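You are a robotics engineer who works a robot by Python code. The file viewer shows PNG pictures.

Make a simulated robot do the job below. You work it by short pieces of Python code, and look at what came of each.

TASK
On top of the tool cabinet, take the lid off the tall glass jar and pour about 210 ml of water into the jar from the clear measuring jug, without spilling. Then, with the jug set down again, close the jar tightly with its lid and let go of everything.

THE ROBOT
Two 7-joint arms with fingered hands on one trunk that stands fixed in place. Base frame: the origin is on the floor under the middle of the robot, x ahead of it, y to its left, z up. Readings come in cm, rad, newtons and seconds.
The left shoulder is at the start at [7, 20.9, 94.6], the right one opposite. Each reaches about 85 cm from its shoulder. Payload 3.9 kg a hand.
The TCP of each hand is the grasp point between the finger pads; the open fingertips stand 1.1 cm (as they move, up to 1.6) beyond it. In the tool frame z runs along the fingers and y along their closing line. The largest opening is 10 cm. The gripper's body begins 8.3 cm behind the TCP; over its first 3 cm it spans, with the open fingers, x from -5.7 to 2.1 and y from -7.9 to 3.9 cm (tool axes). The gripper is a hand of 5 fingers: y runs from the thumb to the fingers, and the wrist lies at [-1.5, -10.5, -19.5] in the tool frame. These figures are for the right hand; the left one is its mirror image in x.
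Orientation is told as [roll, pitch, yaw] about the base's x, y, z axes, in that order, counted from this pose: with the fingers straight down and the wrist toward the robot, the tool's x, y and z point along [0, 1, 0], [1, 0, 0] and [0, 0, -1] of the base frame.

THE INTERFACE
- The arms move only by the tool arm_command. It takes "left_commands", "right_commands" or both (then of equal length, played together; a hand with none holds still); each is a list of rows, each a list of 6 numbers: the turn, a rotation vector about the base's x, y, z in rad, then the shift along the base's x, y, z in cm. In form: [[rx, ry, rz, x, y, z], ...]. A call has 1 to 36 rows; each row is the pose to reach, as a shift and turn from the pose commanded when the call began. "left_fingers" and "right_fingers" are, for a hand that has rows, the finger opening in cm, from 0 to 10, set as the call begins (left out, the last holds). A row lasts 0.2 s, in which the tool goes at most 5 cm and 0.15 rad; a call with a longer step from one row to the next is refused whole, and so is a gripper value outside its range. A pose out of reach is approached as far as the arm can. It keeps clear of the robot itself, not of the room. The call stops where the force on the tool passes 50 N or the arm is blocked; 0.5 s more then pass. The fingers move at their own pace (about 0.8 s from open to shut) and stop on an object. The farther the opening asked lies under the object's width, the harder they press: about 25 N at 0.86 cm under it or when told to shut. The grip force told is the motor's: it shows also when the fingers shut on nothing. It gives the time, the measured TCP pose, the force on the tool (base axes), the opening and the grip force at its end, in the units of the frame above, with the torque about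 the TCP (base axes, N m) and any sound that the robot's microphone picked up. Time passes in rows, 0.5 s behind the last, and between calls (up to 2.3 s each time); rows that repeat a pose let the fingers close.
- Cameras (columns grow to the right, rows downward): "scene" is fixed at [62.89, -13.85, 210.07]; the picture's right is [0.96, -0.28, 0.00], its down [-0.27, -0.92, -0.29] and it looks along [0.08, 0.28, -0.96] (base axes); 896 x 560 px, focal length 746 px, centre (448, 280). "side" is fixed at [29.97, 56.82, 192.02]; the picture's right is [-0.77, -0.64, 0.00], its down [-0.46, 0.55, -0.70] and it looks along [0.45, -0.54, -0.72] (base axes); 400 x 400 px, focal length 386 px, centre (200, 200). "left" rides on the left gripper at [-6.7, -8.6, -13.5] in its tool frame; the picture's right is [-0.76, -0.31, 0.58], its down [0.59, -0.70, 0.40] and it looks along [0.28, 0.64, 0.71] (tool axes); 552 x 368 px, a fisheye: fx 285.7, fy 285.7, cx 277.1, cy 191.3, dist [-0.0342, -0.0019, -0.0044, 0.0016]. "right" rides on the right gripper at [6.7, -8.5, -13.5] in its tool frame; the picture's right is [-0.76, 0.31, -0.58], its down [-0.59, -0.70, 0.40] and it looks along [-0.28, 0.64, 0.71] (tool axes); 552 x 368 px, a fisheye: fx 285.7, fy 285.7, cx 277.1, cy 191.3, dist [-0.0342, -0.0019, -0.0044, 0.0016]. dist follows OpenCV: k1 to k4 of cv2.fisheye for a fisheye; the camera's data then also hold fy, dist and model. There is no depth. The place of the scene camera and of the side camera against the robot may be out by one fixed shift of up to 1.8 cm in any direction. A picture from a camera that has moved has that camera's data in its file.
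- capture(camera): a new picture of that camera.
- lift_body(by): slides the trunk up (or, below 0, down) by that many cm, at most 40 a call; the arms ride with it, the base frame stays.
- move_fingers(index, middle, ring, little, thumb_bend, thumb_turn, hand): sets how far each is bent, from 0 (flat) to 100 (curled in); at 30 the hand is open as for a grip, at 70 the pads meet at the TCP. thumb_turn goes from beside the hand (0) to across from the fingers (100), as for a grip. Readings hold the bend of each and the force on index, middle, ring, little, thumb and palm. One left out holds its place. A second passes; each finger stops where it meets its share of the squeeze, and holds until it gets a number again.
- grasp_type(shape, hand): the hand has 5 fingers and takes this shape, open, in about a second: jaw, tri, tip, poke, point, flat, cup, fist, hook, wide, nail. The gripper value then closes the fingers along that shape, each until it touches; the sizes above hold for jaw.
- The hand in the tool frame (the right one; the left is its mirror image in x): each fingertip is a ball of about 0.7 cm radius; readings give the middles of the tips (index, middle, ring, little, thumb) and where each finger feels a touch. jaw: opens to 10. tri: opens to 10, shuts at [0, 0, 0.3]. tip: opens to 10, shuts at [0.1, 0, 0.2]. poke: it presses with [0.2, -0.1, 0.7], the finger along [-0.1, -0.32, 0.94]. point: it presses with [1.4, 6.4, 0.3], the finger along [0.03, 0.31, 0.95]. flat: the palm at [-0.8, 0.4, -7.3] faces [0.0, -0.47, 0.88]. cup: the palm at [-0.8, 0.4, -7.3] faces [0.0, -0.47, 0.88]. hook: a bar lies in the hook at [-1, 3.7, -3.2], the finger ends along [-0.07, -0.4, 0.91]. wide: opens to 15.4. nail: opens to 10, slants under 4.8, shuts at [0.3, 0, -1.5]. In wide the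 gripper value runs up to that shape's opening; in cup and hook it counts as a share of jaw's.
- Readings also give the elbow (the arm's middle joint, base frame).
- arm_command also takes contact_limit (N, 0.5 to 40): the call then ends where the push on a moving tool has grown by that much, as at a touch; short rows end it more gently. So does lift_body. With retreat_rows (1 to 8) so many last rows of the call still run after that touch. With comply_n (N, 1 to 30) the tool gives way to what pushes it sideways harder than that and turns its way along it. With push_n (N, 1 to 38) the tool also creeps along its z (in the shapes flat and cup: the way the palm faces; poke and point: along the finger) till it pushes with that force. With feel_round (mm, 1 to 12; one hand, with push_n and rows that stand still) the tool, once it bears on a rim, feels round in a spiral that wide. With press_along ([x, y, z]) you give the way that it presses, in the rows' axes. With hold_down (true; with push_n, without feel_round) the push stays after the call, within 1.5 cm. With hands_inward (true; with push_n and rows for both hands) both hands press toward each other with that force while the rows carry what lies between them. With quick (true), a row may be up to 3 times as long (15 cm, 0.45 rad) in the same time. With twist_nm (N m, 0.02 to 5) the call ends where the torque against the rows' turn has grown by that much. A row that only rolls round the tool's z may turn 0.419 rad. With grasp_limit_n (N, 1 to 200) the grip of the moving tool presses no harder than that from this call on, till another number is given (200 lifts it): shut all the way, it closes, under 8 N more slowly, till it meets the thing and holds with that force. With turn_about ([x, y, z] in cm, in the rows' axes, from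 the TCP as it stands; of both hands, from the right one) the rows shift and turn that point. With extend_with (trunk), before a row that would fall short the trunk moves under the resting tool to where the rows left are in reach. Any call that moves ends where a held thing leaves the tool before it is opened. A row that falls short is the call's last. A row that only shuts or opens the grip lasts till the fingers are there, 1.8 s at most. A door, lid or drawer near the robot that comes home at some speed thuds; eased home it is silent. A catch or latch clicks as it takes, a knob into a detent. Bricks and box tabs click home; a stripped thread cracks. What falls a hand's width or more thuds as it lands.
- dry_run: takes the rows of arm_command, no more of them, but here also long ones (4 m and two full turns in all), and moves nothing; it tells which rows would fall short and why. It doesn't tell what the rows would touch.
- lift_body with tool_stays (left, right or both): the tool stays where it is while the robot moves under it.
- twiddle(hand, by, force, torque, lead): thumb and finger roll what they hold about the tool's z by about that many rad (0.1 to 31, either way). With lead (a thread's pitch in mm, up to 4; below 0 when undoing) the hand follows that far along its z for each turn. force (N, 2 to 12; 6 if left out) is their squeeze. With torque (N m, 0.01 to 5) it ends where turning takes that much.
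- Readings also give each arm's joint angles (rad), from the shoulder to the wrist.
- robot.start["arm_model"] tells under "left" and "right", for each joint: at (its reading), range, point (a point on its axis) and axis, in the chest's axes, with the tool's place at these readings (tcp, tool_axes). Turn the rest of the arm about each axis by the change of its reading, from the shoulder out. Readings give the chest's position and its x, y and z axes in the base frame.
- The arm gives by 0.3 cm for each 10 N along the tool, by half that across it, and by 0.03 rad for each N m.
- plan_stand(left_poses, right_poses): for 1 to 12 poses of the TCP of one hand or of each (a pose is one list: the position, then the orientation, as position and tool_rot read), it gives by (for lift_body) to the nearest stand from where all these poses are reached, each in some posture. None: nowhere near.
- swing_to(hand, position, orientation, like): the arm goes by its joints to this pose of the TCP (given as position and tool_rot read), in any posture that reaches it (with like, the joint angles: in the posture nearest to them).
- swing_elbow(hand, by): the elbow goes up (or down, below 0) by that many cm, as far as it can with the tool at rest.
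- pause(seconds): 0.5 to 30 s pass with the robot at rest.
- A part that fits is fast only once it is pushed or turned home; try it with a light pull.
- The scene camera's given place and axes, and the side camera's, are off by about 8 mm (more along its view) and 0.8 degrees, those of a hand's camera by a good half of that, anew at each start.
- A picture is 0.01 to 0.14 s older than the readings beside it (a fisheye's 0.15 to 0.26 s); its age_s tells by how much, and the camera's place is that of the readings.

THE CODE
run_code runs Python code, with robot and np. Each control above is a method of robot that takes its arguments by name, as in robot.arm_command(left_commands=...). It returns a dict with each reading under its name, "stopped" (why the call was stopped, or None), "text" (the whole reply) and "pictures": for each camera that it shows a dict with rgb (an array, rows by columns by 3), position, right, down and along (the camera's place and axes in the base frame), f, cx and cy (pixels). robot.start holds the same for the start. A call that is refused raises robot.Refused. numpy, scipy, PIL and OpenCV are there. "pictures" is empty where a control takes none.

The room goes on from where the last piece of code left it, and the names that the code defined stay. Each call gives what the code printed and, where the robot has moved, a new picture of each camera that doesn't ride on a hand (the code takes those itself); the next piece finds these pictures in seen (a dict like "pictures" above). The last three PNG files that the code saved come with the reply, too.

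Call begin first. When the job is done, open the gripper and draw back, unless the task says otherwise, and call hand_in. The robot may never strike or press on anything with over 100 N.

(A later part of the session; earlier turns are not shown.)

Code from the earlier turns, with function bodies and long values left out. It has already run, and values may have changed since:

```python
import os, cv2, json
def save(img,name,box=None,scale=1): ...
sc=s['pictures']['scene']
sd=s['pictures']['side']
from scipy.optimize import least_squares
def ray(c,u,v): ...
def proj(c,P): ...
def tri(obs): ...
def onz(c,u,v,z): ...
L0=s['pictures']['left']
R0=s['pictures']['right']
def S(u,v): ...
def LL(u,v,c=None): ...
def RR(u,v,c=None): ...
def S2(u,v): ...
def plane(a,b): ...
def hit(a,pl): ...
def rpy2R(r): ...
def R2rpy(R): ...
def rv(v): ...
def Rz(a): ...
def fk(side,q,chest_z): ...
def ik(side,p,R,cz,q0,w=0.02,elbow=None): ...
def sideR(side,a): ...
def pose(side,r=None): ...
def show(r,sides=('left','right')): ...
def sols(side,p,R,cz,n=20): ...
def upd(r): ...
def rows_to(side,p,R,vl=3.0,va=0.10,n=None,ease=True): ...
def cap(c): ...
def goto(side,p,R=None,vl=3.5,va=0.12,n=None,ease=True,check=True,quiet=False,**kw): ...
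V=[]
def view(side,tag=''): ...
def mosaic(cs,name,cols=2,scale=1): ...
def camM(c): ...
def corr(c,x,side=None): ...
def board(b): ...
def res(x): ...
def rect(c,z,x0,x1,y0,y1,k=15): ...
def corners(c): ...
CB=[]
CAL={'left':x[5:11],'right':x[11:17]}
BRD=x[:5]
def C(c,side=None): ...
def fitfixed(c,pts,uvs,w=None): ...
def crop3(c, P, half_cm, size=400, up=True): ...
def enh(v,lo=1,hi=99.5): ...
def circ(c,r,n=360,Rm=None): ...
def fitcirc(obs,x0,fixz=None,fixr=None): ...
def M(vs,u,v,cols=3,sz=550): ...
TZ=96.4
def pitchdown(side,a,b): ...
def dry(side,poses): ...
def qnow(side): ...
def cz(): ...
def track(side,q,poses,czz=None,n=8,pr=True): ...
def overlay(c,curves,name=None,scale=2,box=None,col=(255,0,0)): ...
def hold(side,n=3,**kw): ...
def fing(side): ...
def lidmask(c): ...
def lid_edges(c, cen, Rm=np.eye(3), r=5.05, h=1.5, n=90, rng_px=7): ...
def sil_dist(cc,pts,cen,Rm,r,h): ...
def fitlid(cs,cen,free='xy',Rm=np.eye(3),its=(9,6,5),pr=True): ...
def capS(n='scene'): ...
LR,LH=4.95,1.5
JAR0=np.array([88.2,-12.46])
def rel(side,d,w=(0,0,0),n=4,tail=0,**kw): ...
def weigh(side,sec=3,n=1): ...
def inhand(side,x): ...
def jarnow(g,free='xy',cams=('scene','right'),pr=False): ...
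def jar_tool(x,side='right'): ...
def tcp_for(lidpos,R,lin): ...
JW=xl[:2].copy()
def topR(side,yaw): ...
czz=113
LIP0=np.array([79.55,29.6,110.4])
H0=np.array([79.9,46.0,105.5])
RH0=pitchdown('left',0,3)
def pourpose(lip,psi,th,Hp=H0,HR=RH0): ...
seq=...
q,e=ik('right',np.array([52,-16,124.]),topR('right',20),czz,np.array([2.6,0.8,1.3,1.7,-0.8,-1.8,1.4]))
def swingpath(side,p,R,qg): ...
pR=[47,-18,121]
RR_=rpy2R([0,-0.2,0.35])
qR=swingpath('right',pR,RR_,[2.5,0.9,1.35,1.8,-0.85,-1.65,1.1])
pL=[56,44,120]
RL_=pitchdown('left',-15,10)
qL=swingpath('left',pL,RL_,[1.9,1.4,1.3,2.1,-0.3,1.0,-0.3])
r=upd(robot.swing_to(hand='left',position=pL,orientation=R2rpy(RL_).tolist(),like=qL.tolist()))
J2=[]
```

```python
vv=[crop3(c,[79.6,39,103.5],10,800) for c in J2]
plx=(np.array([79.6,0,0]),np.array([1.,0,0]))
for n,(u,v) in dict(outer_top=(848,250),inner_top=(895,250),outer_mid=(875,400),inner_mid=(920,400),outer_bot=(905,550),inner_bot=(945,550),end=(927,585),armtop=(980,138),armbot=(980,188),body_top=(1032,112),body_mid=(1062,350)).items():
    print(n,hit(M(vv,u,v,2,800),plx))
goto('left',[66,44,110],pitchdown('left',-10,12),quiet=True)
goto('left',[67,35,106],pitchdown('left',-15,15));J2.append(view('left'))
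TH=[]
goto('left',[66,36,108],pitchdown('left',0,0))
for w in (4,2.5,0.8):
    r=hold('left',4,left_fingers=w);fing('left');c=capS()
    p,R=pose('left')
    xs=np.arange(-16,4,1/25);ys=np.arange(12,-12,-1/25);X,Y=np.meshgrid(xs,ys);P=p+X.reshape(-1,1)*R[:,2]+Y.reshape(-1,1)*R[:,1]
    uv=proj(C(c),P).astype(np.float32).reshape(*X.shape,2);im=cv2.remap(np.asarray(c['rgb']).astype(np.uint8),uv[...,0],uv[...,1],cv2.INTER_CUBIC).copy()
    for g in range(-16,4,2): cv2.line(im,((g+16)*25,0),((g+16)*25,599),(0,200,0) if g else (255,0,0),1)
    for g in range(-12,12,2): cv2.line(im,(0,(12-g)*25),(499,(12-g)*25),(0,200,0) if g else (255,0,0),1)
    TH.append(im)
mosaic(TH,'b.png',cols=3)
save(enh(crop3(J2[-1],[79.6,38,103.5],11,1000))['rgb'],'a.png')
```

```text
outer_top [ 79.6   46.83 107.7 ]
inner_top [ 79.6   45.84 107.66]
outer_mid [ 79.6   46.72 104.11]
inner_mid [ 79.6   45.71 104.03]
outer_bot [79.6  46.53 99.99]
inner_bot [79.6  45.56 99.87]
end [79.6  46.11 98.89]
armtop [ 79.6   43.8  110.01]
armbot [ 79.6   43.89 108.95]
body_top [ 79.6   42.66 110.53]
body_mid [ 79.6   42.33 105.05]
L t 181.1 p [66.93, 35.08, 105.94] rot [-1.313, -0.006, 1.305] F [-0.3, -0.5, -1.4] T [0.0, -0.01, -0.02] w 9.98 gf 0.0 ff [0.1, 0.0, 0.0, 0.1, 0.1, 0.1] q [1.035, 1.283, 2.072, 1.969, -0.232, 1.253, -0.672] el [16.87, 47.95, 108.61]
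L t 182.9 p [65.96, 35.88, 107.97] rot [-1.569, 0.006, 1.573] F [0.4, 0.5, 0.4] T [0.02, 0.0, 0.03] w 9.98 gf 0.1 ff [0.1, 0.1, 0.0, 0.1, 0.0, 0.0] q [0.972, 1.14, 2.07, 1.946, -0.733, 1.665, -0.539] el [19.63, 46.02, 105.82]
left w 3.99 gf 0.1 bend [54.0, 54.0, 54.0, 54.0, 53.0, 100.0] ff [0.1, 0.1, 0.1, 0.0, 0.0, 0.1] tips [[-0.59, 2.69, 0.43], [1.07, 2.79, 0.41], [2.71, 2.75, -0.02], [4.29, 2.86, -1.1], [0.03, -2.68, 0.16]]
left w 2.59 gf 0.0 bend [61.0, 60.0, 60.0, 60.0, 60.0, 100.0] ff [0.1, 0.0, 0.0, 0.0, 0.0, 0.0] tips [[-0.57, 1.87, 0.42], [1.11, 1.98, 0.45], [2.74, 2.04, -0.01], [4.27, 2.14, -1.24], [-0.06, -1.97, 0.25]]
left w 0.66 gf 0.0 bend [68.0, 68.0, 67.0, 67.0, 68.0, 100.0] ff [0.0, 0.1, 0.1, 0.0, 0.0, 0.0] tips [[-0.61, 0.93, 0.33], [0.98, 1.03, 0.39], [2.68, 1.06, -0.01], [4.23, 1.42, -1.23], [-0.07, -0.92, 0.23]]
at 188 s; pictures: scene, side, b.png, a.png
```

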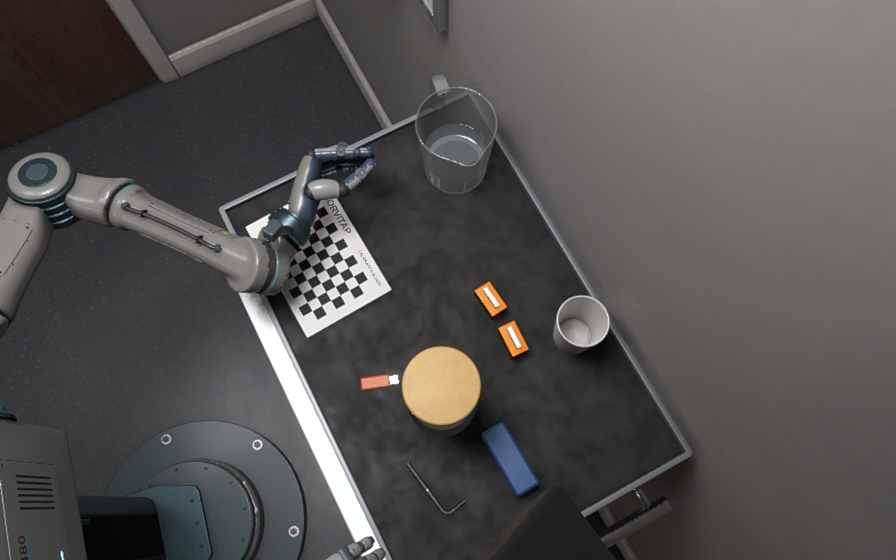

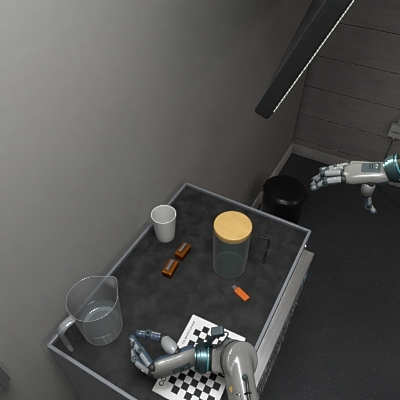

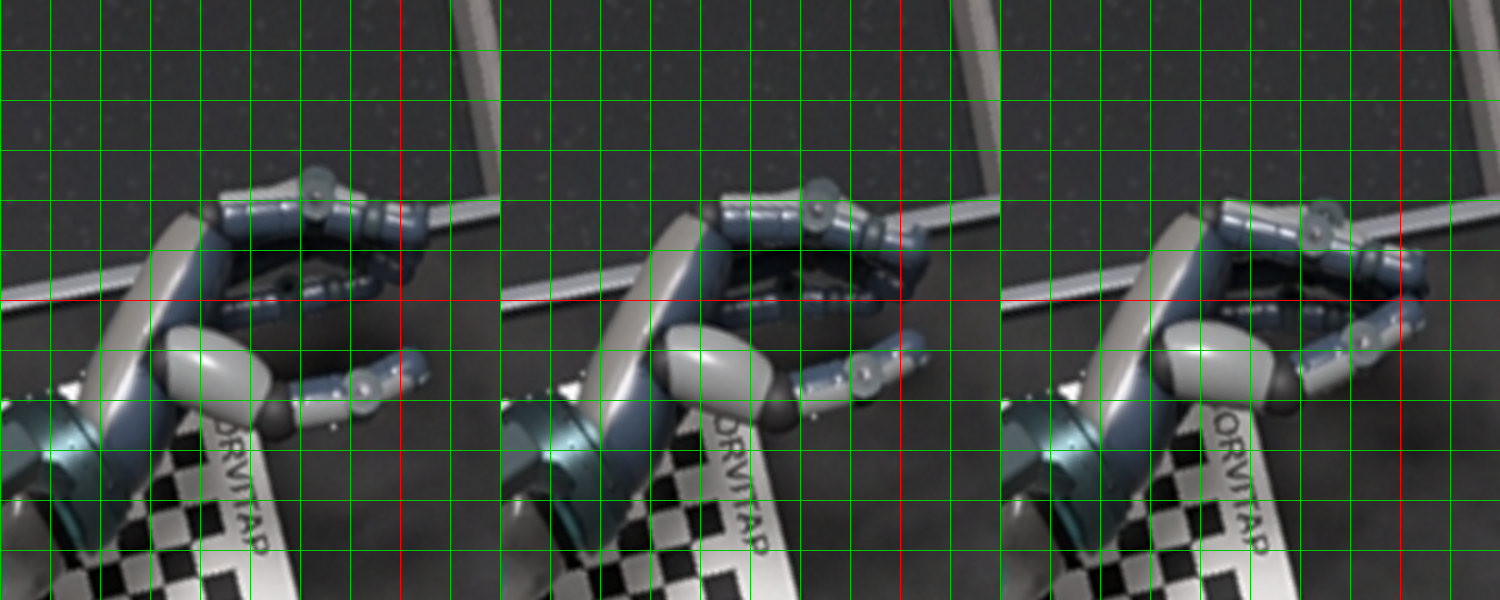

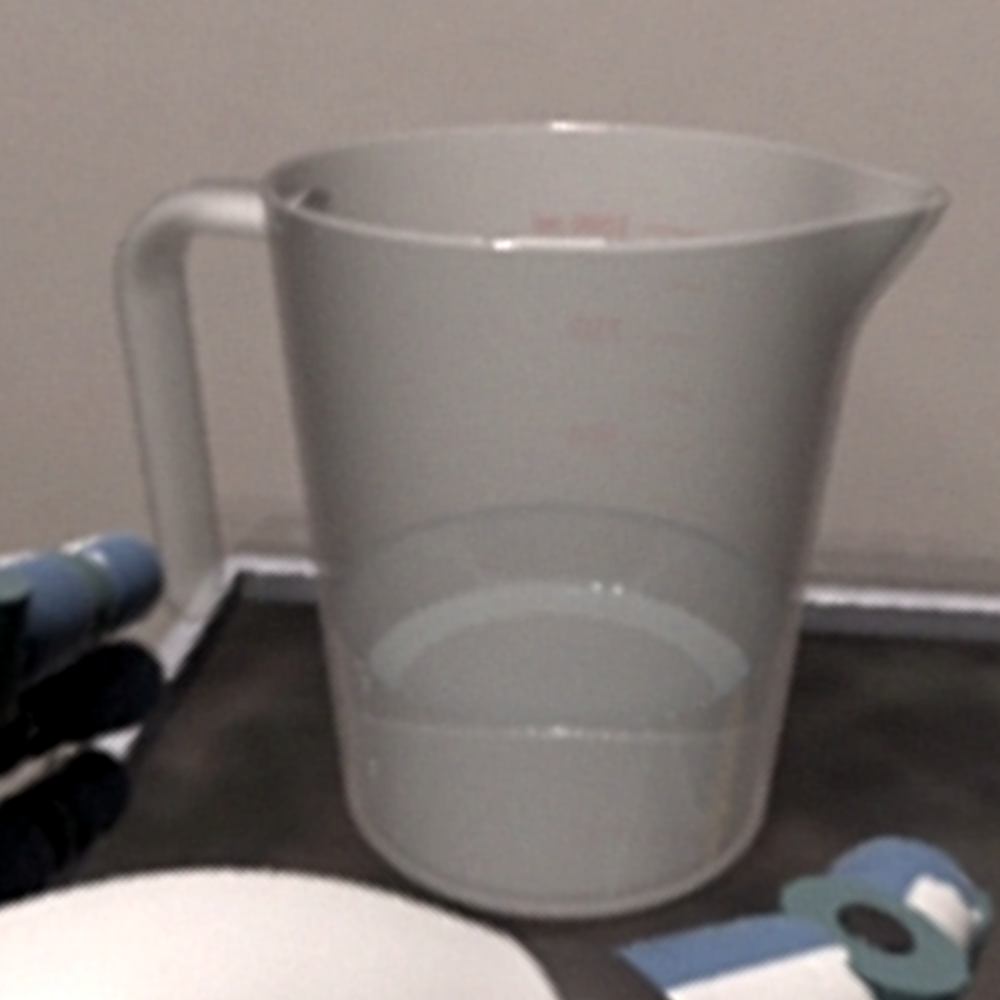

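```python
r=upd(robot.grasp_type(shape='wide',hand='left'))
r=upd(robot.swing_elbow(hand='left',by=6));show(r,('left',))
RLj=pitchdown('left',-55,2);zl=RLj[:,2]
pj=np.r_[JW,106.3]
goto('left',[61,24,109],pitchdown('left',-40,2))
goto('left',pj-13*zl,RLj)
cl=view('left');s1=capS();s2=capS('side');cr=view('right')
for cs in ([cl],[s1],[s2],[cr]): fitlid(cs,[*JW,113.7])
xl=fitlid([cl,s1,s2,cr],[*JW,113.7],'xyz')
overlay(cl,[circ([*xl[:2],z],4.95,60) for z in (TZ,112.2,113.7)],'a.png',2);overlay(cr,[circ([*xl[:2],z],4.95,60) for z in (TZ,112.2,113.7)],'b.png',2)
```

```text
L t 190.5 p [65.94, 35.89, 107.96] rot [-1.568, 0.006, 1.572] F [0.2, 0.4, -0.4] T [0.03, 0.0, -0.02] w 15.39 gf 0.1 ff [0.1, 0.0, 0.0, 0.0, 0.0, 0.0] q [1.445, 1.183, 1.529, 1.946, -0.637, 1.703, -0.386] el [20.74, 46.47, 111.11]
L t 192.6 p [60.97, 23.93, 108.95] rot [-1.531, -0.005, 0.875] F [-0.4, -0.1, -0.1] T [-0.01, 0.0, -0.01] w 15.39 gf 0.1 ff [0.0, 0.1, 0.0, 0.0, 0.1, 0.0] q [1.468, 1.466, 1.522, 2.217, -0.405, 0.826, -0.101] el [12.67, 49.5, 112.34]
L t 194.2 p [59.04, 10.82, 106.9] rot [-1.537, 0.001, 0.61] F [-0.3, -0.7, 0.0] T [-0.01, 0.01, 0.01] w 15.39 gf 0.0 ff [0.0, 0.0, 0.1, 0.0, 0.0, 0.0] q [1.457, 1.244, 1.466, 2.232, -0.504, 0.808, -0.035] el [18.97, 47.02, 111.38]
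lid [73.103, -5.118, 113.7, 0.0, 0.0, 4.95, 1.5] n [40] mad 0.14
lid [66.418, 0.282, 113.7, 0.0, 0.0, 4.95, 1.5] n [90] mad 0.36
lid [66.507, -0.131, 113.7, 0.0, 0.0, 4.95, 1.5] n [90] mad 0.11
lid [66.562, 0.291, 113.7, 0.0, 0.0, 4.95, 1.5] n [90] mad 0.17
lid [66.319, 0.185, 114.213, 0.0, 0.0, 4.95, 1.5] n [90, 90, 90, 90] mad 0.37
at 195 s; pictures: scene, side, a.png, b.png
```

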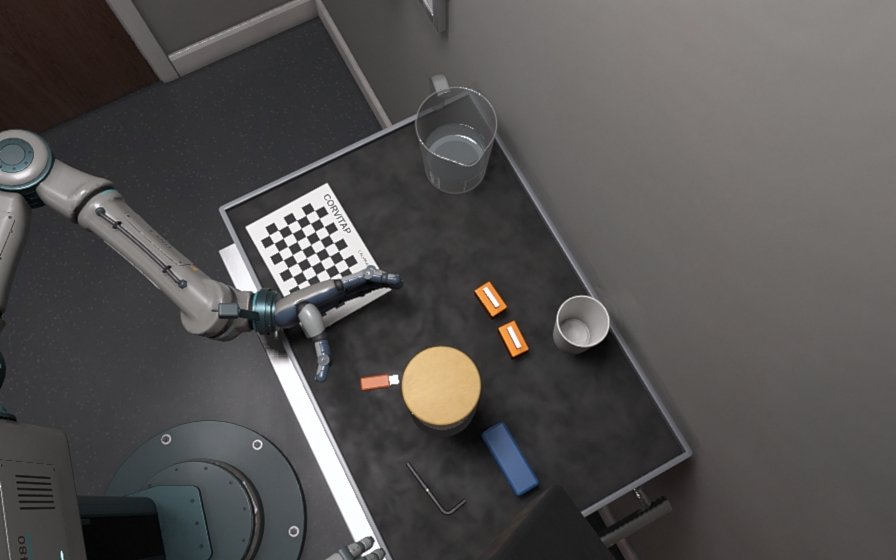

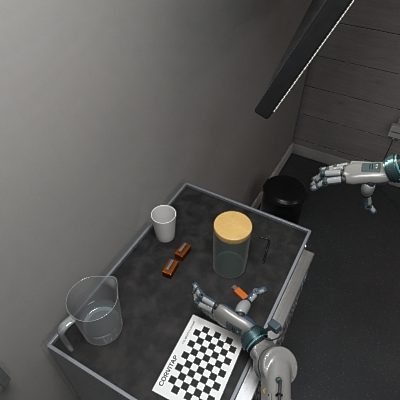

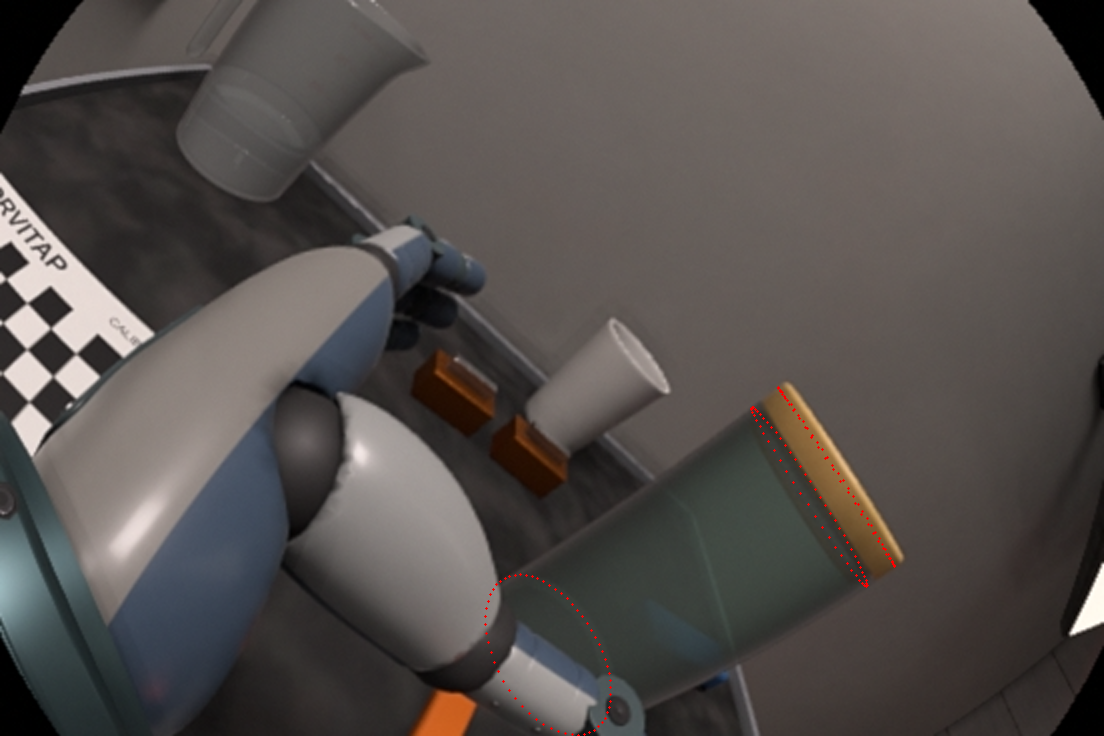

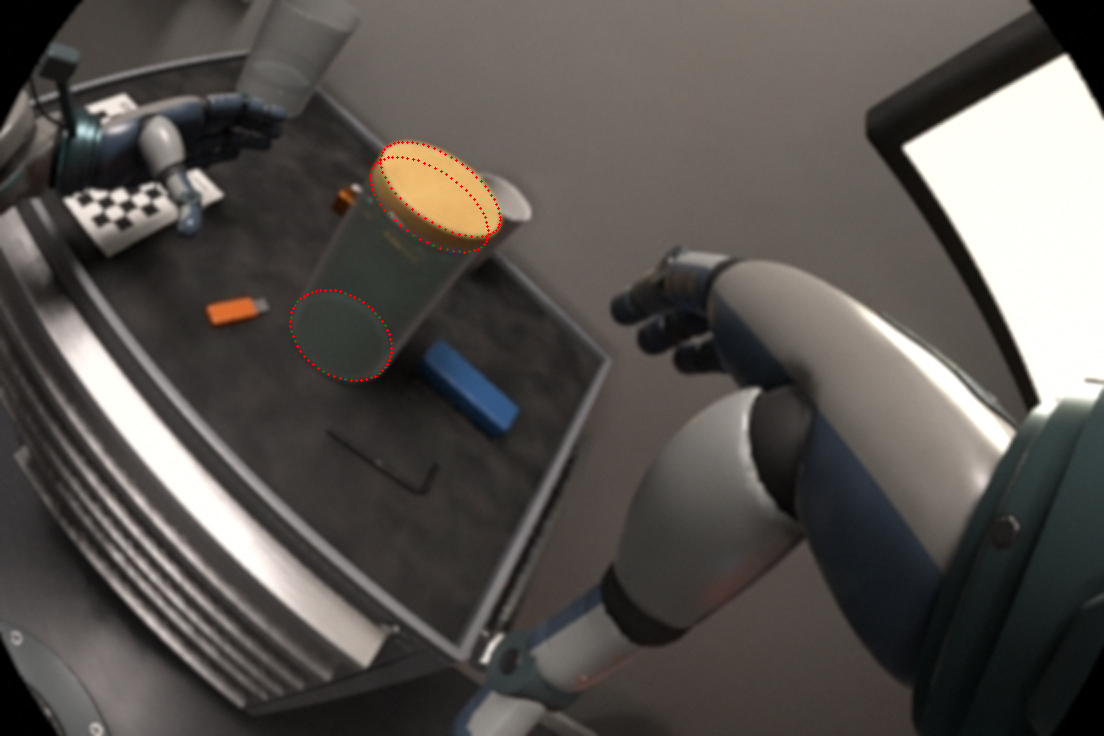

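```python
LB=[cl,s1,s2,cr]
r=hold('right',3,right_fingers=14)
goto('right',[62,-8,124],topR('right',20),quiet=True);LB.append(view('right'))
goto('right',[66,-3,120],topR('right',20),quiet=True);LB.append(view('right'))
goto('right',[58,-12,122],rpy2R([0,-0.2,0.35]),quiet=True);LB.append(view('right'))
goto('left',pj-13*zl+[0,0,6],pitchdown('left',-65,15),quiet=True);LB.append(view('left'))
goto('left',pj-5*zl,RLj,quiet=True);LB.append(view('left'))
LA=[sc,sd,L0,R0,V[6],V[14],V[15]]
print([(v['side'],v.get('tcp')) for v in LA])
names=['left','right','scene','side']
def joint(its=2):
    global BRD,LR,LH,xA,xB
    for it in range(its):
        EA=[(c,lid_edges(c,xA,np.eye(3),LR,LH,rng_px=8,n=50)) for c in LA];EB=[(c,lid_edges(c,xB,np.eye(3),LR,LH,rng_px=10,n=50)) for c in LB]
        def unpack(x): return {n:x[6*i:6*i+6] for i,n in enumerate(names)},x[24:29],np.r_[x[29:31],x[33]],np.r_[x[31:33],x[33]],x[34],x[35]
        def f(x,det=False):
            cal,b,A,B,r_,h_=unpack(x);o=[]
            for c,cs in CB: o.append((proj(corr(c,cal[c['side']]),board(b))-cs).ravel()/(3 if c['side'] in('left','right') else 1.5))
            for E,cen in((EA,A),(EB,B)):
                for c,p in E:
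                    if len(p): o.append(sil_dist(corr(c,cal[c['side']]),p,cen,np.eye(3),r_,h_)/3)
            if det: return o
            for n in names:
                k=(0.5,0.008) if n in('left','right') else (1.3,0.012)
                o.append(cal[n][:3]/k[0]);o.append(cal[n][3:]/k[1])
            return np.concatenate(o)
        x=np.r_[np.concatenate([CAL[n] for n in names]),BRD,xA[:2],xB[:2],xA[2],LR,LH]
        r=least_squares(f,x,loss='soft_l1',f_scale=0.4,x_scale='jac',max_nfev=25)
        cal,BRD,xA,xB,LR,LH=unpack(r.x);CAL.update(cal)
    for n in names: print(n,np.round(CAL[n],4).tolist())
    print('board',BRD,'A',xA,'B',xB,LR,LH);print([round(float(np.sqrt(np.mean(o**2))*3),2) for o in f(r.x,True)])
CAL0={k:v.copy() for k,v in CAL.items()}
xA=np.r_[JAR0,113.8];xB=np.r_[JW,113.9]
joint()
```

```text
[('scene', None), ('side', None), ('left', array([ 40.49,  15.62, 131.64])), ('right', array([ 41.18, -13.16, 131.71])), ('left', array([ 47.96,  34.32, 121.89])), ('right', array([ 60.07, -21.91, 113.99])), ('right', array([ 74.75, -21.46, 110.72]))]
left [-0.0944, 0.0107, 1.1285, -0.007, 0.0043, 0.0038]
right [-0.2517, 0.2791, -0.5272, 0.0096, -0.0016, 0.0025]
scene [-0.0827, 0.8945, 2.6177, 0.0014, 0.004, 0.0126]
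side [-0.1896, 0.4686, 2.1369, 0.0009, 0.0003, -0.0002]
board [51.42 19.59 96.49 13.77  1.61] A [ 87.8  -12.36 113.97] B [ 66.24   0.31 113.97] 4.9284875912154655 1.4945149225346746
[0.31, 0.52, 0.43, 0.51, 0.28, 0.36, 0.24, 0.35, 0.65, 0.44, 0.56, 0.41, 0.48, 0.62, 0.49, 0.36, 0.31, 0.62, 0.66, 0.52, 0.88, 0.87, 1.4, 0.34, 0.23, 0.72, 1.4, 1.11, 1.12, 1.0, 0.42]
at 206 s; pictures: scene, side
```

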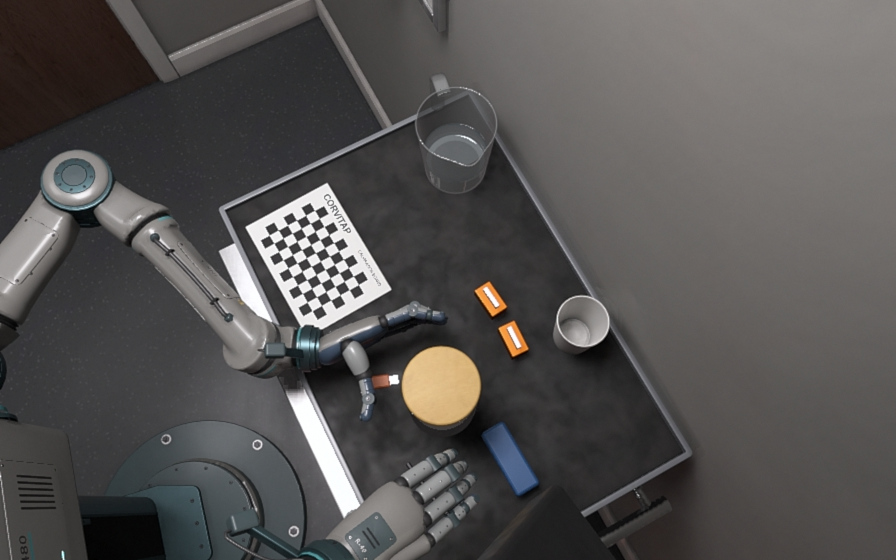

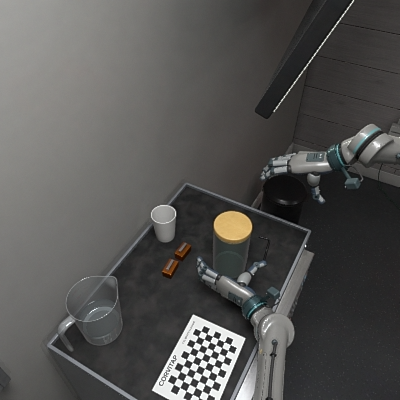

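```python
JW=xB[:2].copy();LZ=xB[2];JAR0=xA[:2].copy();TZ=96.45
pj=np.r_[JW,106.2]
goto('left',pj-0.15*zl,RLj,vl=1.0)
for w in (12.5,11.2,10.4):
    r=hold('left',3,left_fingers=w,grasp_limit_n=10)
fing('left')
r=hold('left',4,left_fingers=0,grasp_limit_n=10);r=hold('left',4,left_fingers=0,grasp_limit_n=18);fing('left');print(r['left_mean force'])
xl,cs=jarnow([*JW,LZ],'xy',cams=('scene','left','right','side'),pr=True);print(jar_tool(xl,'left'))
RT=topR('right',20)
goto('right',[*xl[:2],119],RT,right_fingers=4)
goto('right',[*xl[:2],116.0],RT,vl=1.5)
r=rel('right',[0,0,-1.8],n=24,contact_limit=2);show(r,('right',));fing('right')
r=upd(robot.pause(seconds=1));print(r['right_position'],r['right_mean force'],r['right_finger forces'],r['left_mean force'])
```

```text
L t 207.3 p [66.02, 0.56, 106.13] rot [-1.536, 0.003, 0.614] F [0.9, 0.2, 0.2] T [-0.01, 0.01, 0.0] w 15.39 gf 0.2 ff [0.0, 0.0, 0.0, 0.0, 0.1, 0.1] q [1.438, 0.794, 1.51, 1.906, -0.459, 0.949, -0.141] el [29.1, 39.2, 109.55]
left w 9.93 gf 0.5 bend [29.0, 30.0, 31.0, 34.0, 28.0, 98.0] ff [1.3, 0.0, 0.5, 0.0, 0.6, 0.0] tips [[-0.58, 5.74, 0.01], [1.12, 5.71, 0.3], [2.82, 5.61, -0.02], [4.31, 4.97, -1.88], [0.07, -5.59, 0.4]]
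left_touch [[-0.74, 4.83, -0.33], None, [2.77, 4.94, -0.33], None, [0.01, -4.86, 0.27]]
left w 9.72 gf 17.6 bend [31.0, 32.0, 31.0, 37.0, 31.0, 98.0] ff [12.0, 3.8, 1.6, 0.1, 15.8, 0.0] tips [[-0.63, 5.46, 0.05], [1.06, 5.39, 0.43], [2.85, 5.57, 0.15], [4.32, 4.89, -1.9], [0.03, -5.44, 0.35]]
left_touch [[-0.75, 4.95, -0.43], [1.05, 4.86, 0.19], [2.82, 4.87, -0.27], None, [-0.04, -4.81, 0.4]]
[0.08, 1.02, 0.5]
lid [66.331, 0.051, 113.969, 0.0, 0.0, 4.928, 1.495] n [90, 90, 86, 90] mad 0.42
[-0.02 -0.05  0.6 ]
R t 216.0 p [66.17, 0.01, 119.0] rot [-0.004, -0.002, 0.351] F [0.0, 0.2, 0.1] T [-0.01, 0.0, 0.01] w 4.63 gf 0.1 ff [0.1, 0.0, 0.0, 0.1, 0.1, 0.1] q [2.194, 0.223, 1.29, 0.962, -0.826, -1.435, 0.794] el [30.73, -24.38, 128.77]
R t 217.2 p [66.31, 0.1, 115.94] rot [0.004, -0.002, 0.353] F [-0.2, -0.4, -0.2] T [-0.02, -0.02, -0.03] w 4.11 gf 0.1 ff [0.0, 0.1, 0.1, 0.1, 0.0, 0.0] q [2.164, 0.262, 1.272, 1.045, -0.88, -1.361, 0.813] el [31.29, -25.48, 128.23]
STOPPED stopped in row 15 (right hand): the force on the tool changed by as much as was asked; the commanded pose now lies on the row's line, as far along as the tool got
R t 220.7 p [66.3, 0.18, 115.16] rot [0.004, -0.002, 0.353] F [-0.1, -0.5, -0.1] T [-0.02, 0.02, -0.01] w 4.02 gf 0.1 ff [0.0, 0.0, 0.0, 0.1, 0.4, 0.0] q [2.161, 0.269, 1.26, 1.066, -0.89, -1.337, 0.817] el [31.24, -25.99, 127.9]
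right w 4.02 gf 0.1 bend [54.0, 54.0, 54.0, 54.0, 54.0, 100.0] ff [0.0, 0.0, 0.0, 0.1, 0.4, 0.0] tips [[0.65, 2.74, 0.44], [-1.11, 2.7, 0.42], [-2.74, 2.79, 0.05], [-4.32, 2.85, -1.13], [0.02, -2.8, 0.33]]
right_touch [None, None, None, None, [0.39, -2.91, 1.19]]
[66.3, 0.17, 115.16] [-0.14, 0.12, 0.2] [0.0, 0.0, 0.0, 0.0, 0.4, 0.0] [0.08, 0.73, 0.06]
at 222 s; pictures: scene, side
```

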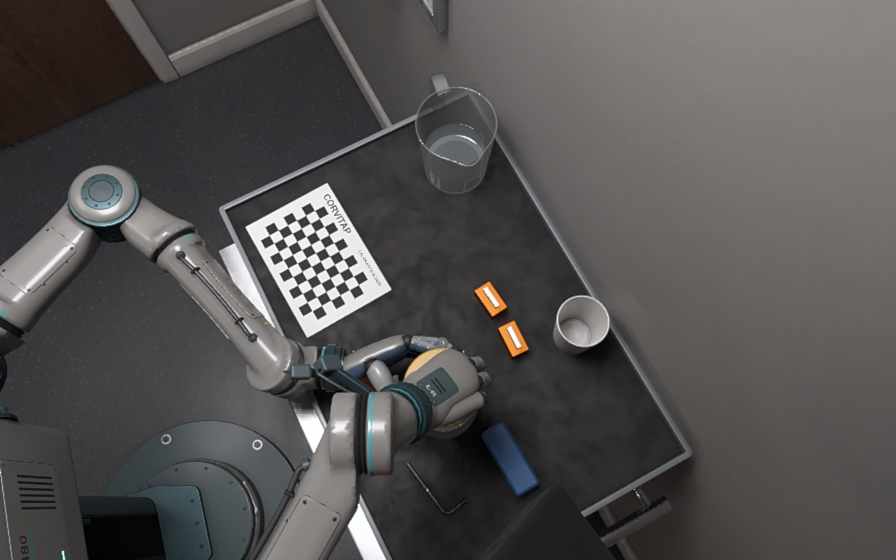

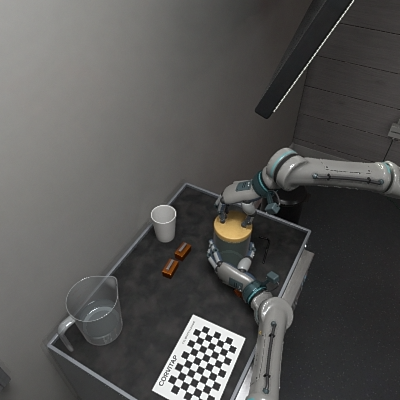

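```python
r=rel('right',[0,0,1.5],n=3)
r=hold('right',4,right_fingers=12.5)
pl_=np.r_[xl[:2],113.45]+0.55*RT[:,0]
goto('right',pl_+[0,0,1.5],RT,vl=1)
goto('right',pl_,RT,vl=0.6,contact_limit=4)
r=hold('right',3,right_fingers=10.8);fing('right')
cl=view('left');overlay(cl,[circ([*xl[:2],z],LR,60) for z in (LZ,LZ-LH)],'a.png',2)
r=hold('right',5,right_fingers=0,grasp_limit_n=10);fing('right');print(r['right_mean force'],r['left_mean force'])
r=hold('right',5,right_fingers=0,grasp_limit_n=22);fing('right');print(r['right_mean force'],r['left_mean force']);show(r)
cl=view('left');cr=view('right')
mosaic([cl,cr],'b.png',scale=1.5)
```

```text
R t 225.0 p [66.07, 0.61, 114.87] rot [-0.001, 0.004, 0.342] F [0.1, 0.6, 0.6] T [0.0, 0.03, 0.02] w 12.54 gf 0.0 ff [0.1, 0.1, 0.0, 0.0, 0.0, 0.0] q [2.171, 0.251, 1.237, 1.068, -0.883, -1.335, 0.834] el [30.87, -25.33, 127.86]
R t 226.2 p [66.32, 0.71, 113.5] rot [0.0, -0.002, 0.351] F [0.3, 0.4, -0.1] T [-0.01, -0.01, -0.03] w 12.54 gf 0.0 ff [0.0, 0.0, 0.0, 0.0, 0.0, 0.0] q [2.162, 0.271, 1.22, 1.115, -0.915, -1.283, 0.836] el [31.32, -26.01, 127.77]
right w 10.8 gf 0.1 bend [29.0, 28.0, 28.0, 26.0, 14.0, 98.0] ff [0.1, 0.0, 0.1, 0.1, 0.0, 0.0] tips [[0.64, 5.91, -0.27], [-1.08, 6.1, 0.21], [-2.72, 6.23, -0.2], [-4.23, 5.64, -2.28], [-0.05, -6.18, 0.09]]
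right w 9.51 gf 10.1 bend [32.0, 33.0, 35.0, 38.0, 31.0, 98.0] ff [6.3, 3.4, 1.3, 0.0, 8.4, 0.0] tips [[0.63, 5.33, 0.12], [-1.11, 5.38, 0.38], [-2.67, 5.08, 0.09], [-4.32, 4.67, -1.7], [-0.05, -5.47, 0.32]]
right_touch [[0.56, 4.66, -0.36], [-0.98, 4.87, 0.35], [-2.62, 4.44, -0.25], None, [-0.09, -5.03, 0.34]]
[0.96, 0.09, 0.15] [-0.9, 0.17, 0.27]
right w 9.66 gf 22.2 bend [33.0, 33.0, 35.0, 38.0, 32.0, 98.0] ff [11.1, 6.8, 2.2, 0.0, 18.3, 0.0] tips [[0.63, 5.33, 0.12], [-1.11, 5.47, 0.41], [-2.82, 5.15, 0.08], [-4.32, 4.67, -1.7], [0.04, -5.4, 0.21]]
right_touch [[0.62, 4.72, -0.42], [-1.18, 4.87, 0.43], [-2.76, 4.54, -0.33], None, [-0.11, -4.86, 0.37]]
[1.81, 0.88, 1.31] [-0.58, -0.22, 0.44]
L t 231.3 p [65.98, 0.53, 106.23] rot [-1.536, 0.002, 0.612] F [-0.7, -0.3, -0.2] T [-0.01, -0.04, -0.02] w 9.8 gf 18.0 ff [9.5, 4.2, 2.2, 0.1, 16.6, 0.0] q [1.442, 0.794, 1.51, 1.909, -0.456, 0.951, -0.143] el [29.26, 39.35, 109.65]
R t 231.3 p [66.16, 0.67, 113.38] rot [0.0, -0.002, 0.353] F [1.6, 0.6, 1.8] T [0.0, 0.02, 0.07] w 9.66 gf 22.2 ff [11.1, 6.8, 2.2, 0.0, 18.3, 0.0] q [2.162, 0.269, 1.222, 1.112, -0.913, -1.285, 0.834] el [31.07, -25.75, 127.8]
at 232 s; pictures: scene, side, a.png, b.png
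```

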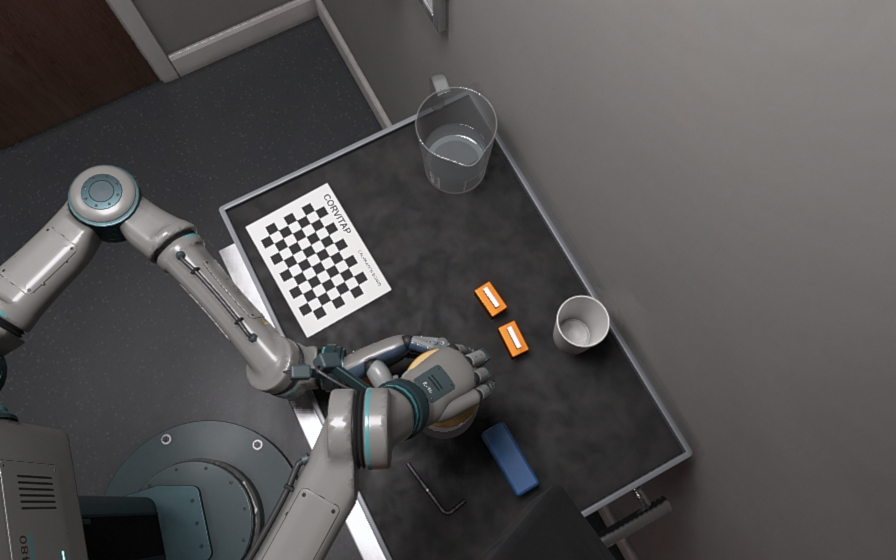

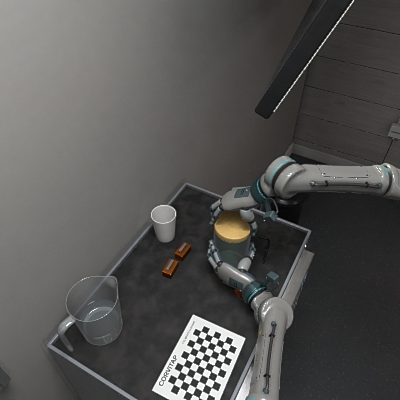

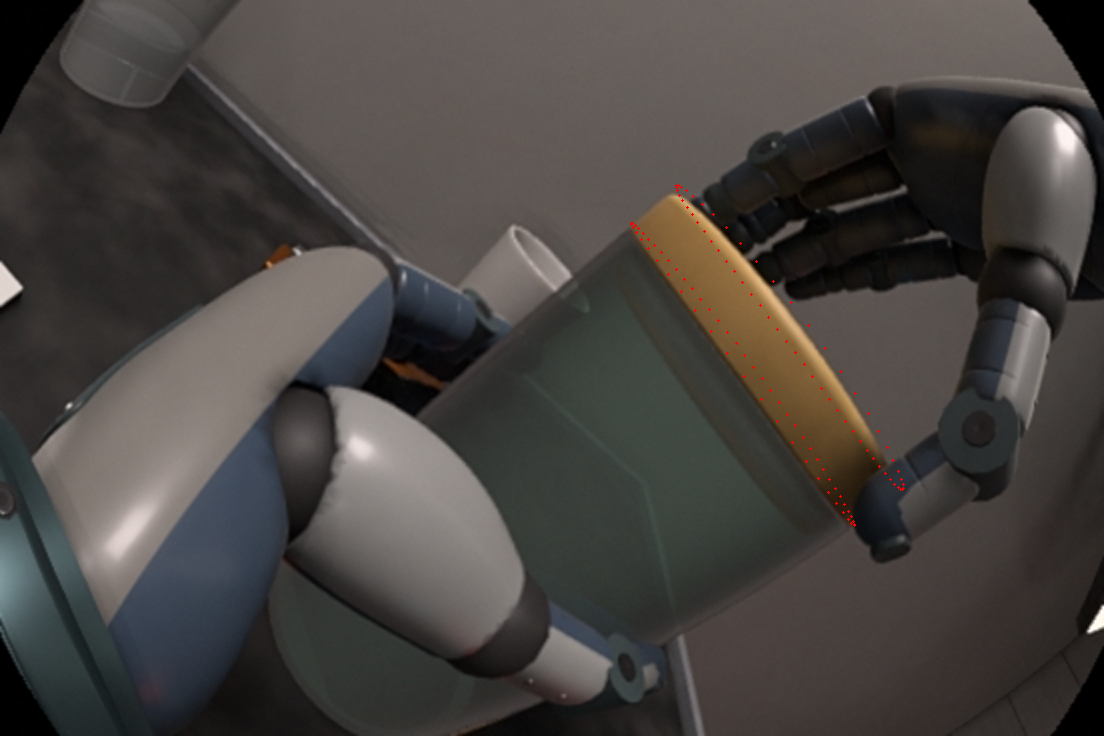

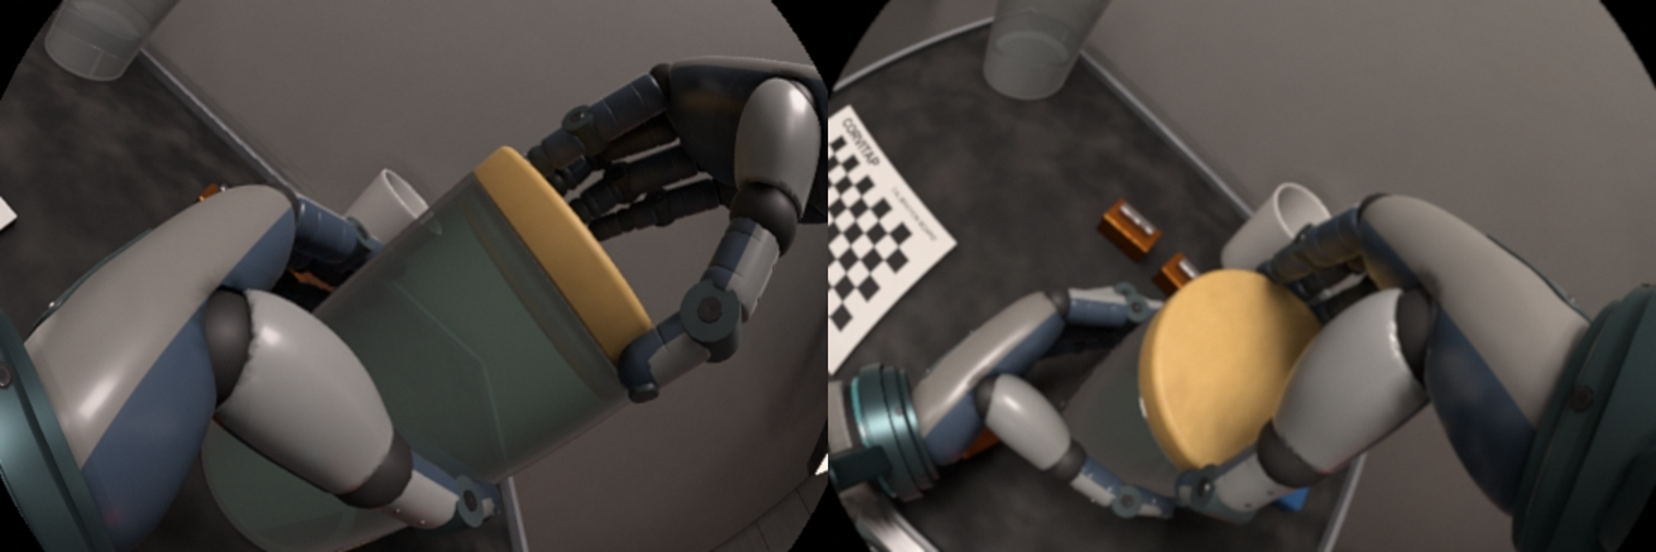

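```python
REF=dict(cl=cl,cr=cr,right=pose('right'),left=pose('left'),jar=xl[:3].copy())
r=rel('left',[0,0,-0.3],n=2,tail=3);print(r['left_mean force'],r['right_mean force'])
for i in range(10):
    r=rel('right',[0,0,0.3],n=2,tail=2)
    fz=r['right_mean force'][2]
    print(r['time_s'],r['stopped'],'R',r['right_position'],r['right_mean force'],r['right_ft_torque'],r['right_finger forces'],'L',r['left_position'],r['left_mean force'],[k+str(r[k]) for k in r if 'sound' in k or 'heard' in k])
    if fz<-17 or r['stopped']: break
fing('right');fing('left')
cl=view('left');cr=view('right')
mosaic([cl,cr],'b.png',scale=1.5)
```

```text
[0.55, -0.62, 3.65] [1.58, 1.82, 0.76]
234.4 None R [66.26, 0.56, 113.85] [0.2, -0.16, -0.79] [0.03, 0.03, 0.02] [10.5, 6.8, 2.5, 0.0, 19.4, 0.1] L [65.93, 0.44, 106.0] [-0.35, -0.25, 4.13] ['heardpop']
235.5 None R [66.26, 0.59, 114.18] [0.13, -0.21, -0.33] [-0.03, 0.0, -0.02] [10.6, 6.7, 2.4, 0.0, 19.4, 0.1] L [65.93, 0.44, 106.0] [-0.13, -0.35, 3.77] []
236.4 None R [66.18, 0.51, 114.46] [0.33, -0.13, -0.45] [0.0, -0.02, 0.01] [10.7, 6.8, 2.3, 0.1, 19.3, 0.0] L [65.92, 0.44, 106.01] [-0.16, -0.29, 3.92] []
237.3 None R [66.22, 0.57, 114.84] [0.17, 0.19, -0.32] [-0.01, 0.03, -0.04] [10.5, 6.8, 2.2, 0.1, 19.3, 0.0] L [65.92, 0.43, 106.01] [0.01, -0.7, 4.14] []
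238.2 None R [65.99, 0.51, 115.06] [0.33, 0.16, -1.1] [-0.03, 0.01, -0.02] [10.7, 6.7, 2.1, 0.1, 19.1, 0.0] L [65.92, 0.44, 106.01] [0.21, -0.4, 4.28] []
239.1 None R [66.16, 0.57, 115.3] [0.1, -0.03, -0.55] [0.02, 0.04, -0.02] [10.6, 6.6, 2.2, 0.0, 18.9, 0.1] L [65.92, 0.43, 106.04] [0.52, -0.29, 4.52] []
240.0 None R [66.15, 0.57, 115.71] [0.02, -0.04, -0.47] [-0.02, 0.01, -0.02] [10.4, 6.8, 2.4, 0.0, 19.4, 0.1] L [65.92, 0.44, 106.03] [0.11, -0.56, 4.29] []
240.9 None R [66.09, 0.6, 116.03] [0.01, 0.01, -0.95] [0.02, 0.0, 0.01] [10.4, 6.8, 2.4, 0.0, 19.3, 0.0] L [65.92, 0.44, 106.03] [-0.16, -0.21, 4.14] []
241.8 None R [66.14, 0.56, 116.32] [0.31, -0.6, -0.65] [-0.02, 0.01, 0.01] [10.4, 6.8, 2.4, 0.1, 19.3, 0.1] L [65.92, 0.44, 106.03] [0.13, -0.2, 4.11] []
243.5 None R [66.11, 0.5, 116.47] [-0.13, 0.2, -0.49] [0.02, -0.03, -0.01] [10.4, 6.8, 2.4, 0.0, 19.3, 0.0] L [65.92, 0.44, 106.02] [0.01, -0.4, 4.6] []
right w 9.67 gf 21.8 bend [34.0, 33.0, 35.0, 38.0, 32.0, 98.0] ff [10.4, 6.8, 2.4, 0.0, 19.3, 0.0] tips [[0.59, 5.19, 0.13], [-1.08, 5.26, 0.42], [-2.74, 5.12, 0.16], [-4.32, 4.67, -1.7], [-0.06, -5.5, 0.26]]
right_touch [[0.57, 4.68, -0.43], [-1.0, 4.89, 0.42], [-2.69, 4.45, -0.36], None, [-0.13, -5.03, 0.3]]
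left w 9.81 gf 18.1 bend [30.0, 32.0, 32.0, 37.0, 31.0, 98.0] ff [8.9, 4.6, 3.1, 0.0, 16.8, 0.1] tips [[-0.67, 5.5, 0.05], [0.96, 5.44, 0.48], [2.7, 5.54, 0.0], [4.32, 4.89, -1.9], [-0.06, -5.3, 0.44]]
left_touch [[-0.67, 4.86, -0.32], [1.01, 4.9, 0.22], [2.77, 4.9, -0.24], None, [-0.04, -4.83, 0.47]]
at 244 s; pictures: scene, side, b.png
```

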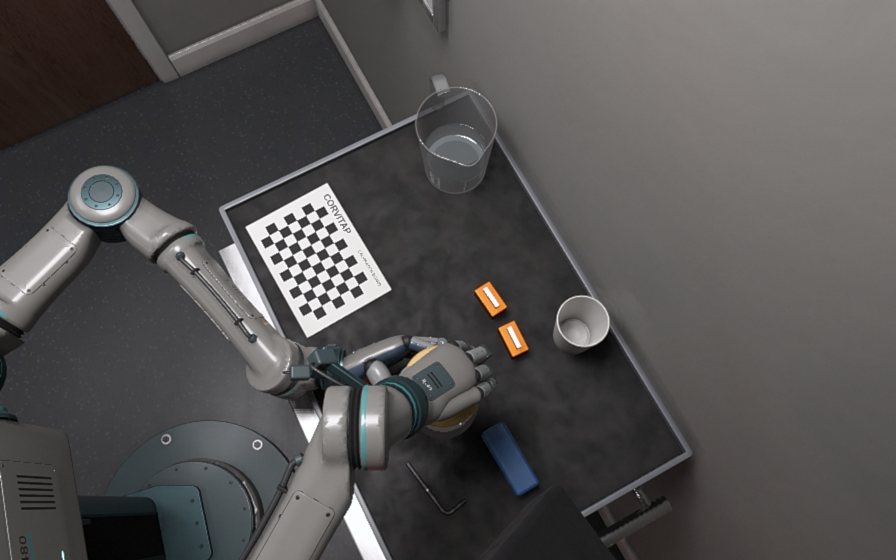

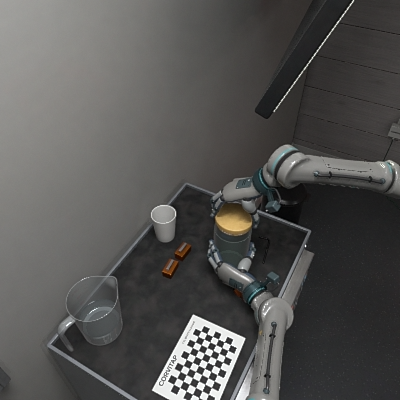

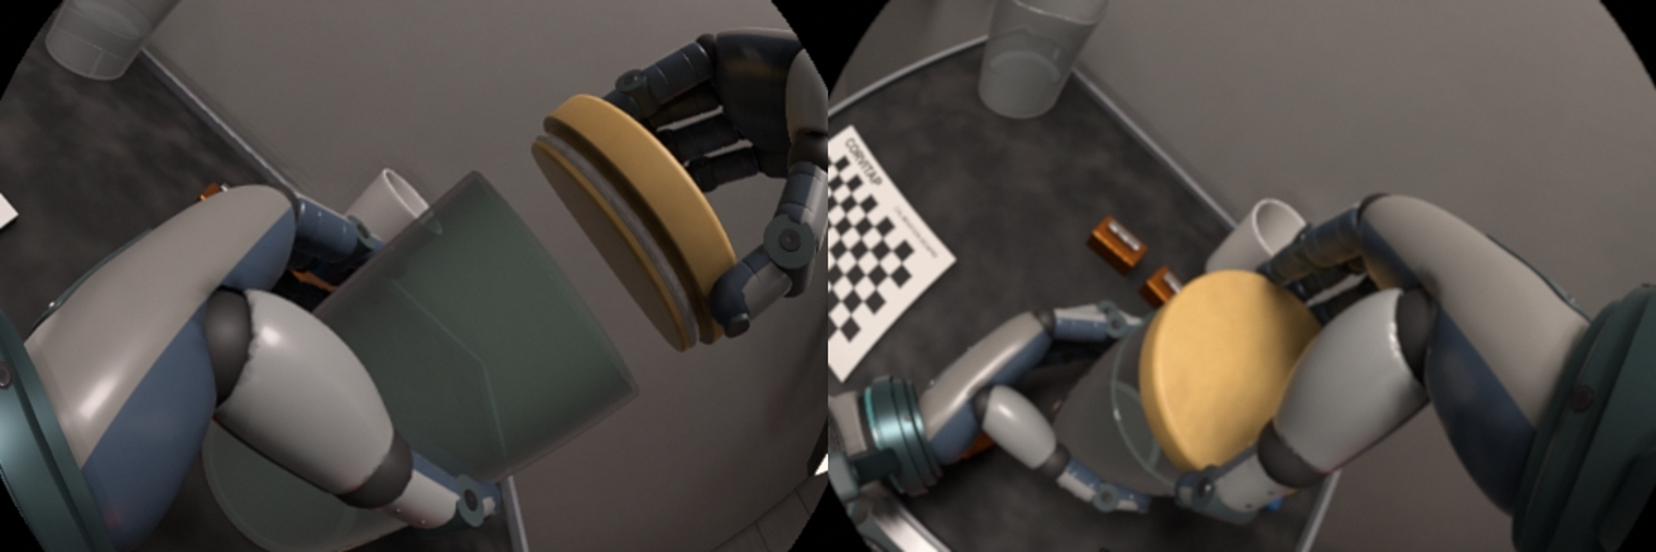

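```python
r=rel('right',[0,0,2.5],n=4)
goto('right',[58,-15,119],RT,vl=2)
goto('right',[57,-17,110],rpy2R([0,-0.65,0.45]),vl=2,va=0.08)
r=rel('left',[0,0,0.3],n=2,tail=2);print(r['left_mean force'])
r=hold('left',4,left_fingers=0,grasp_limit_n=6);print(r['left_mean force'])
r=hold('left',4,left_fingers=13.5)
p,R=pose('left');goto('left',p-12*R[:,2]+[0,0,1],R,vl=2)
cl=view('left');cr=view('right');s1=capS();s2=capS('side');fing('right')
cur=[circ([*REF['jar'][:2],z],LR,60) for z in (TZ,LZ-LH)]
mosaic([overlay(cl,cur),overlay(cr,cur)],'a.png',scale=0.75)
EMPTY=dict(cl=cl,cr=cr,s1=s1,s2=s2)
overlay(s1,cur,'b.png',6,(380,330,500,450))
```

```text
R t 248.6 p [57.94, -14.97, 118.98] rot [0.001, -0.003, 0.351] F [0.1, -0.3, -0.8] T [-0.03, -0.02, -0.01] w 9.67 gf 22.2 ff [10.3, 7.5, 2.0, 0.1, 19.1, 0.0] q [2.381, 0.796, 1.229, 1.546, -0.841, -1.466, 0.808] el [23.19, -39.72, 128.08]
R t 251.6 p [57.01, -17.1, 110.01] rot [0.004, -0.648, 0.446] F [0.9, -0.4, -0.9] T [0.01, 0.02, 0.0] w 9.67 gf 22.2 ff [9.9, 7.3, 1.6, 0.1, 18.9, 0.0] q [2.162, 1.403, 1.162, 2.201, -1.981, -0.571, 0.916] el [13.82, -48.82, 115.72]
[-0.63, -0.16, -0.38]
[-0.43, 0.24, 0.12]
L t 258.6 p [59.07, 10.33, 107.69] rot [-1.536, 0.001, 0.616] F [0.5, -0.1, -0.2] T [0.0, 0.02, 0.0] w 13.55 gf 0.1 ff [0.0, 0.0, 0.1, 0.0, 0.1, 0.0] q [1.48, 1.237, 1.48, 2.246, -0.443, 0.826, -0.087] el [18.91, 47.03, 111.24]
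right w 9.68 gf 22.1 bend [34.0, 33.0, 35.0, 38.0, 32.0, 98.0] ff [10.0, 7.4, 2.2, 0.0, 19.4, 0.0] tips [[0.59, 5.19, 0.13], [-1.11, 5.29, 0.37], [-2.77, 5.08, 0.17], [-4.32, 4.67, -1.7], [-0.06, -5.4, 0.24]]
right_touch [[0.58, 4.61, -0.42], [-1.05, 4.91, 0.42], [-2.67, 4.49, -0.41], None, [-0.2, -5.06, 0.31]]
at 260 s; pictures: scene, side, a.png, b.png
```

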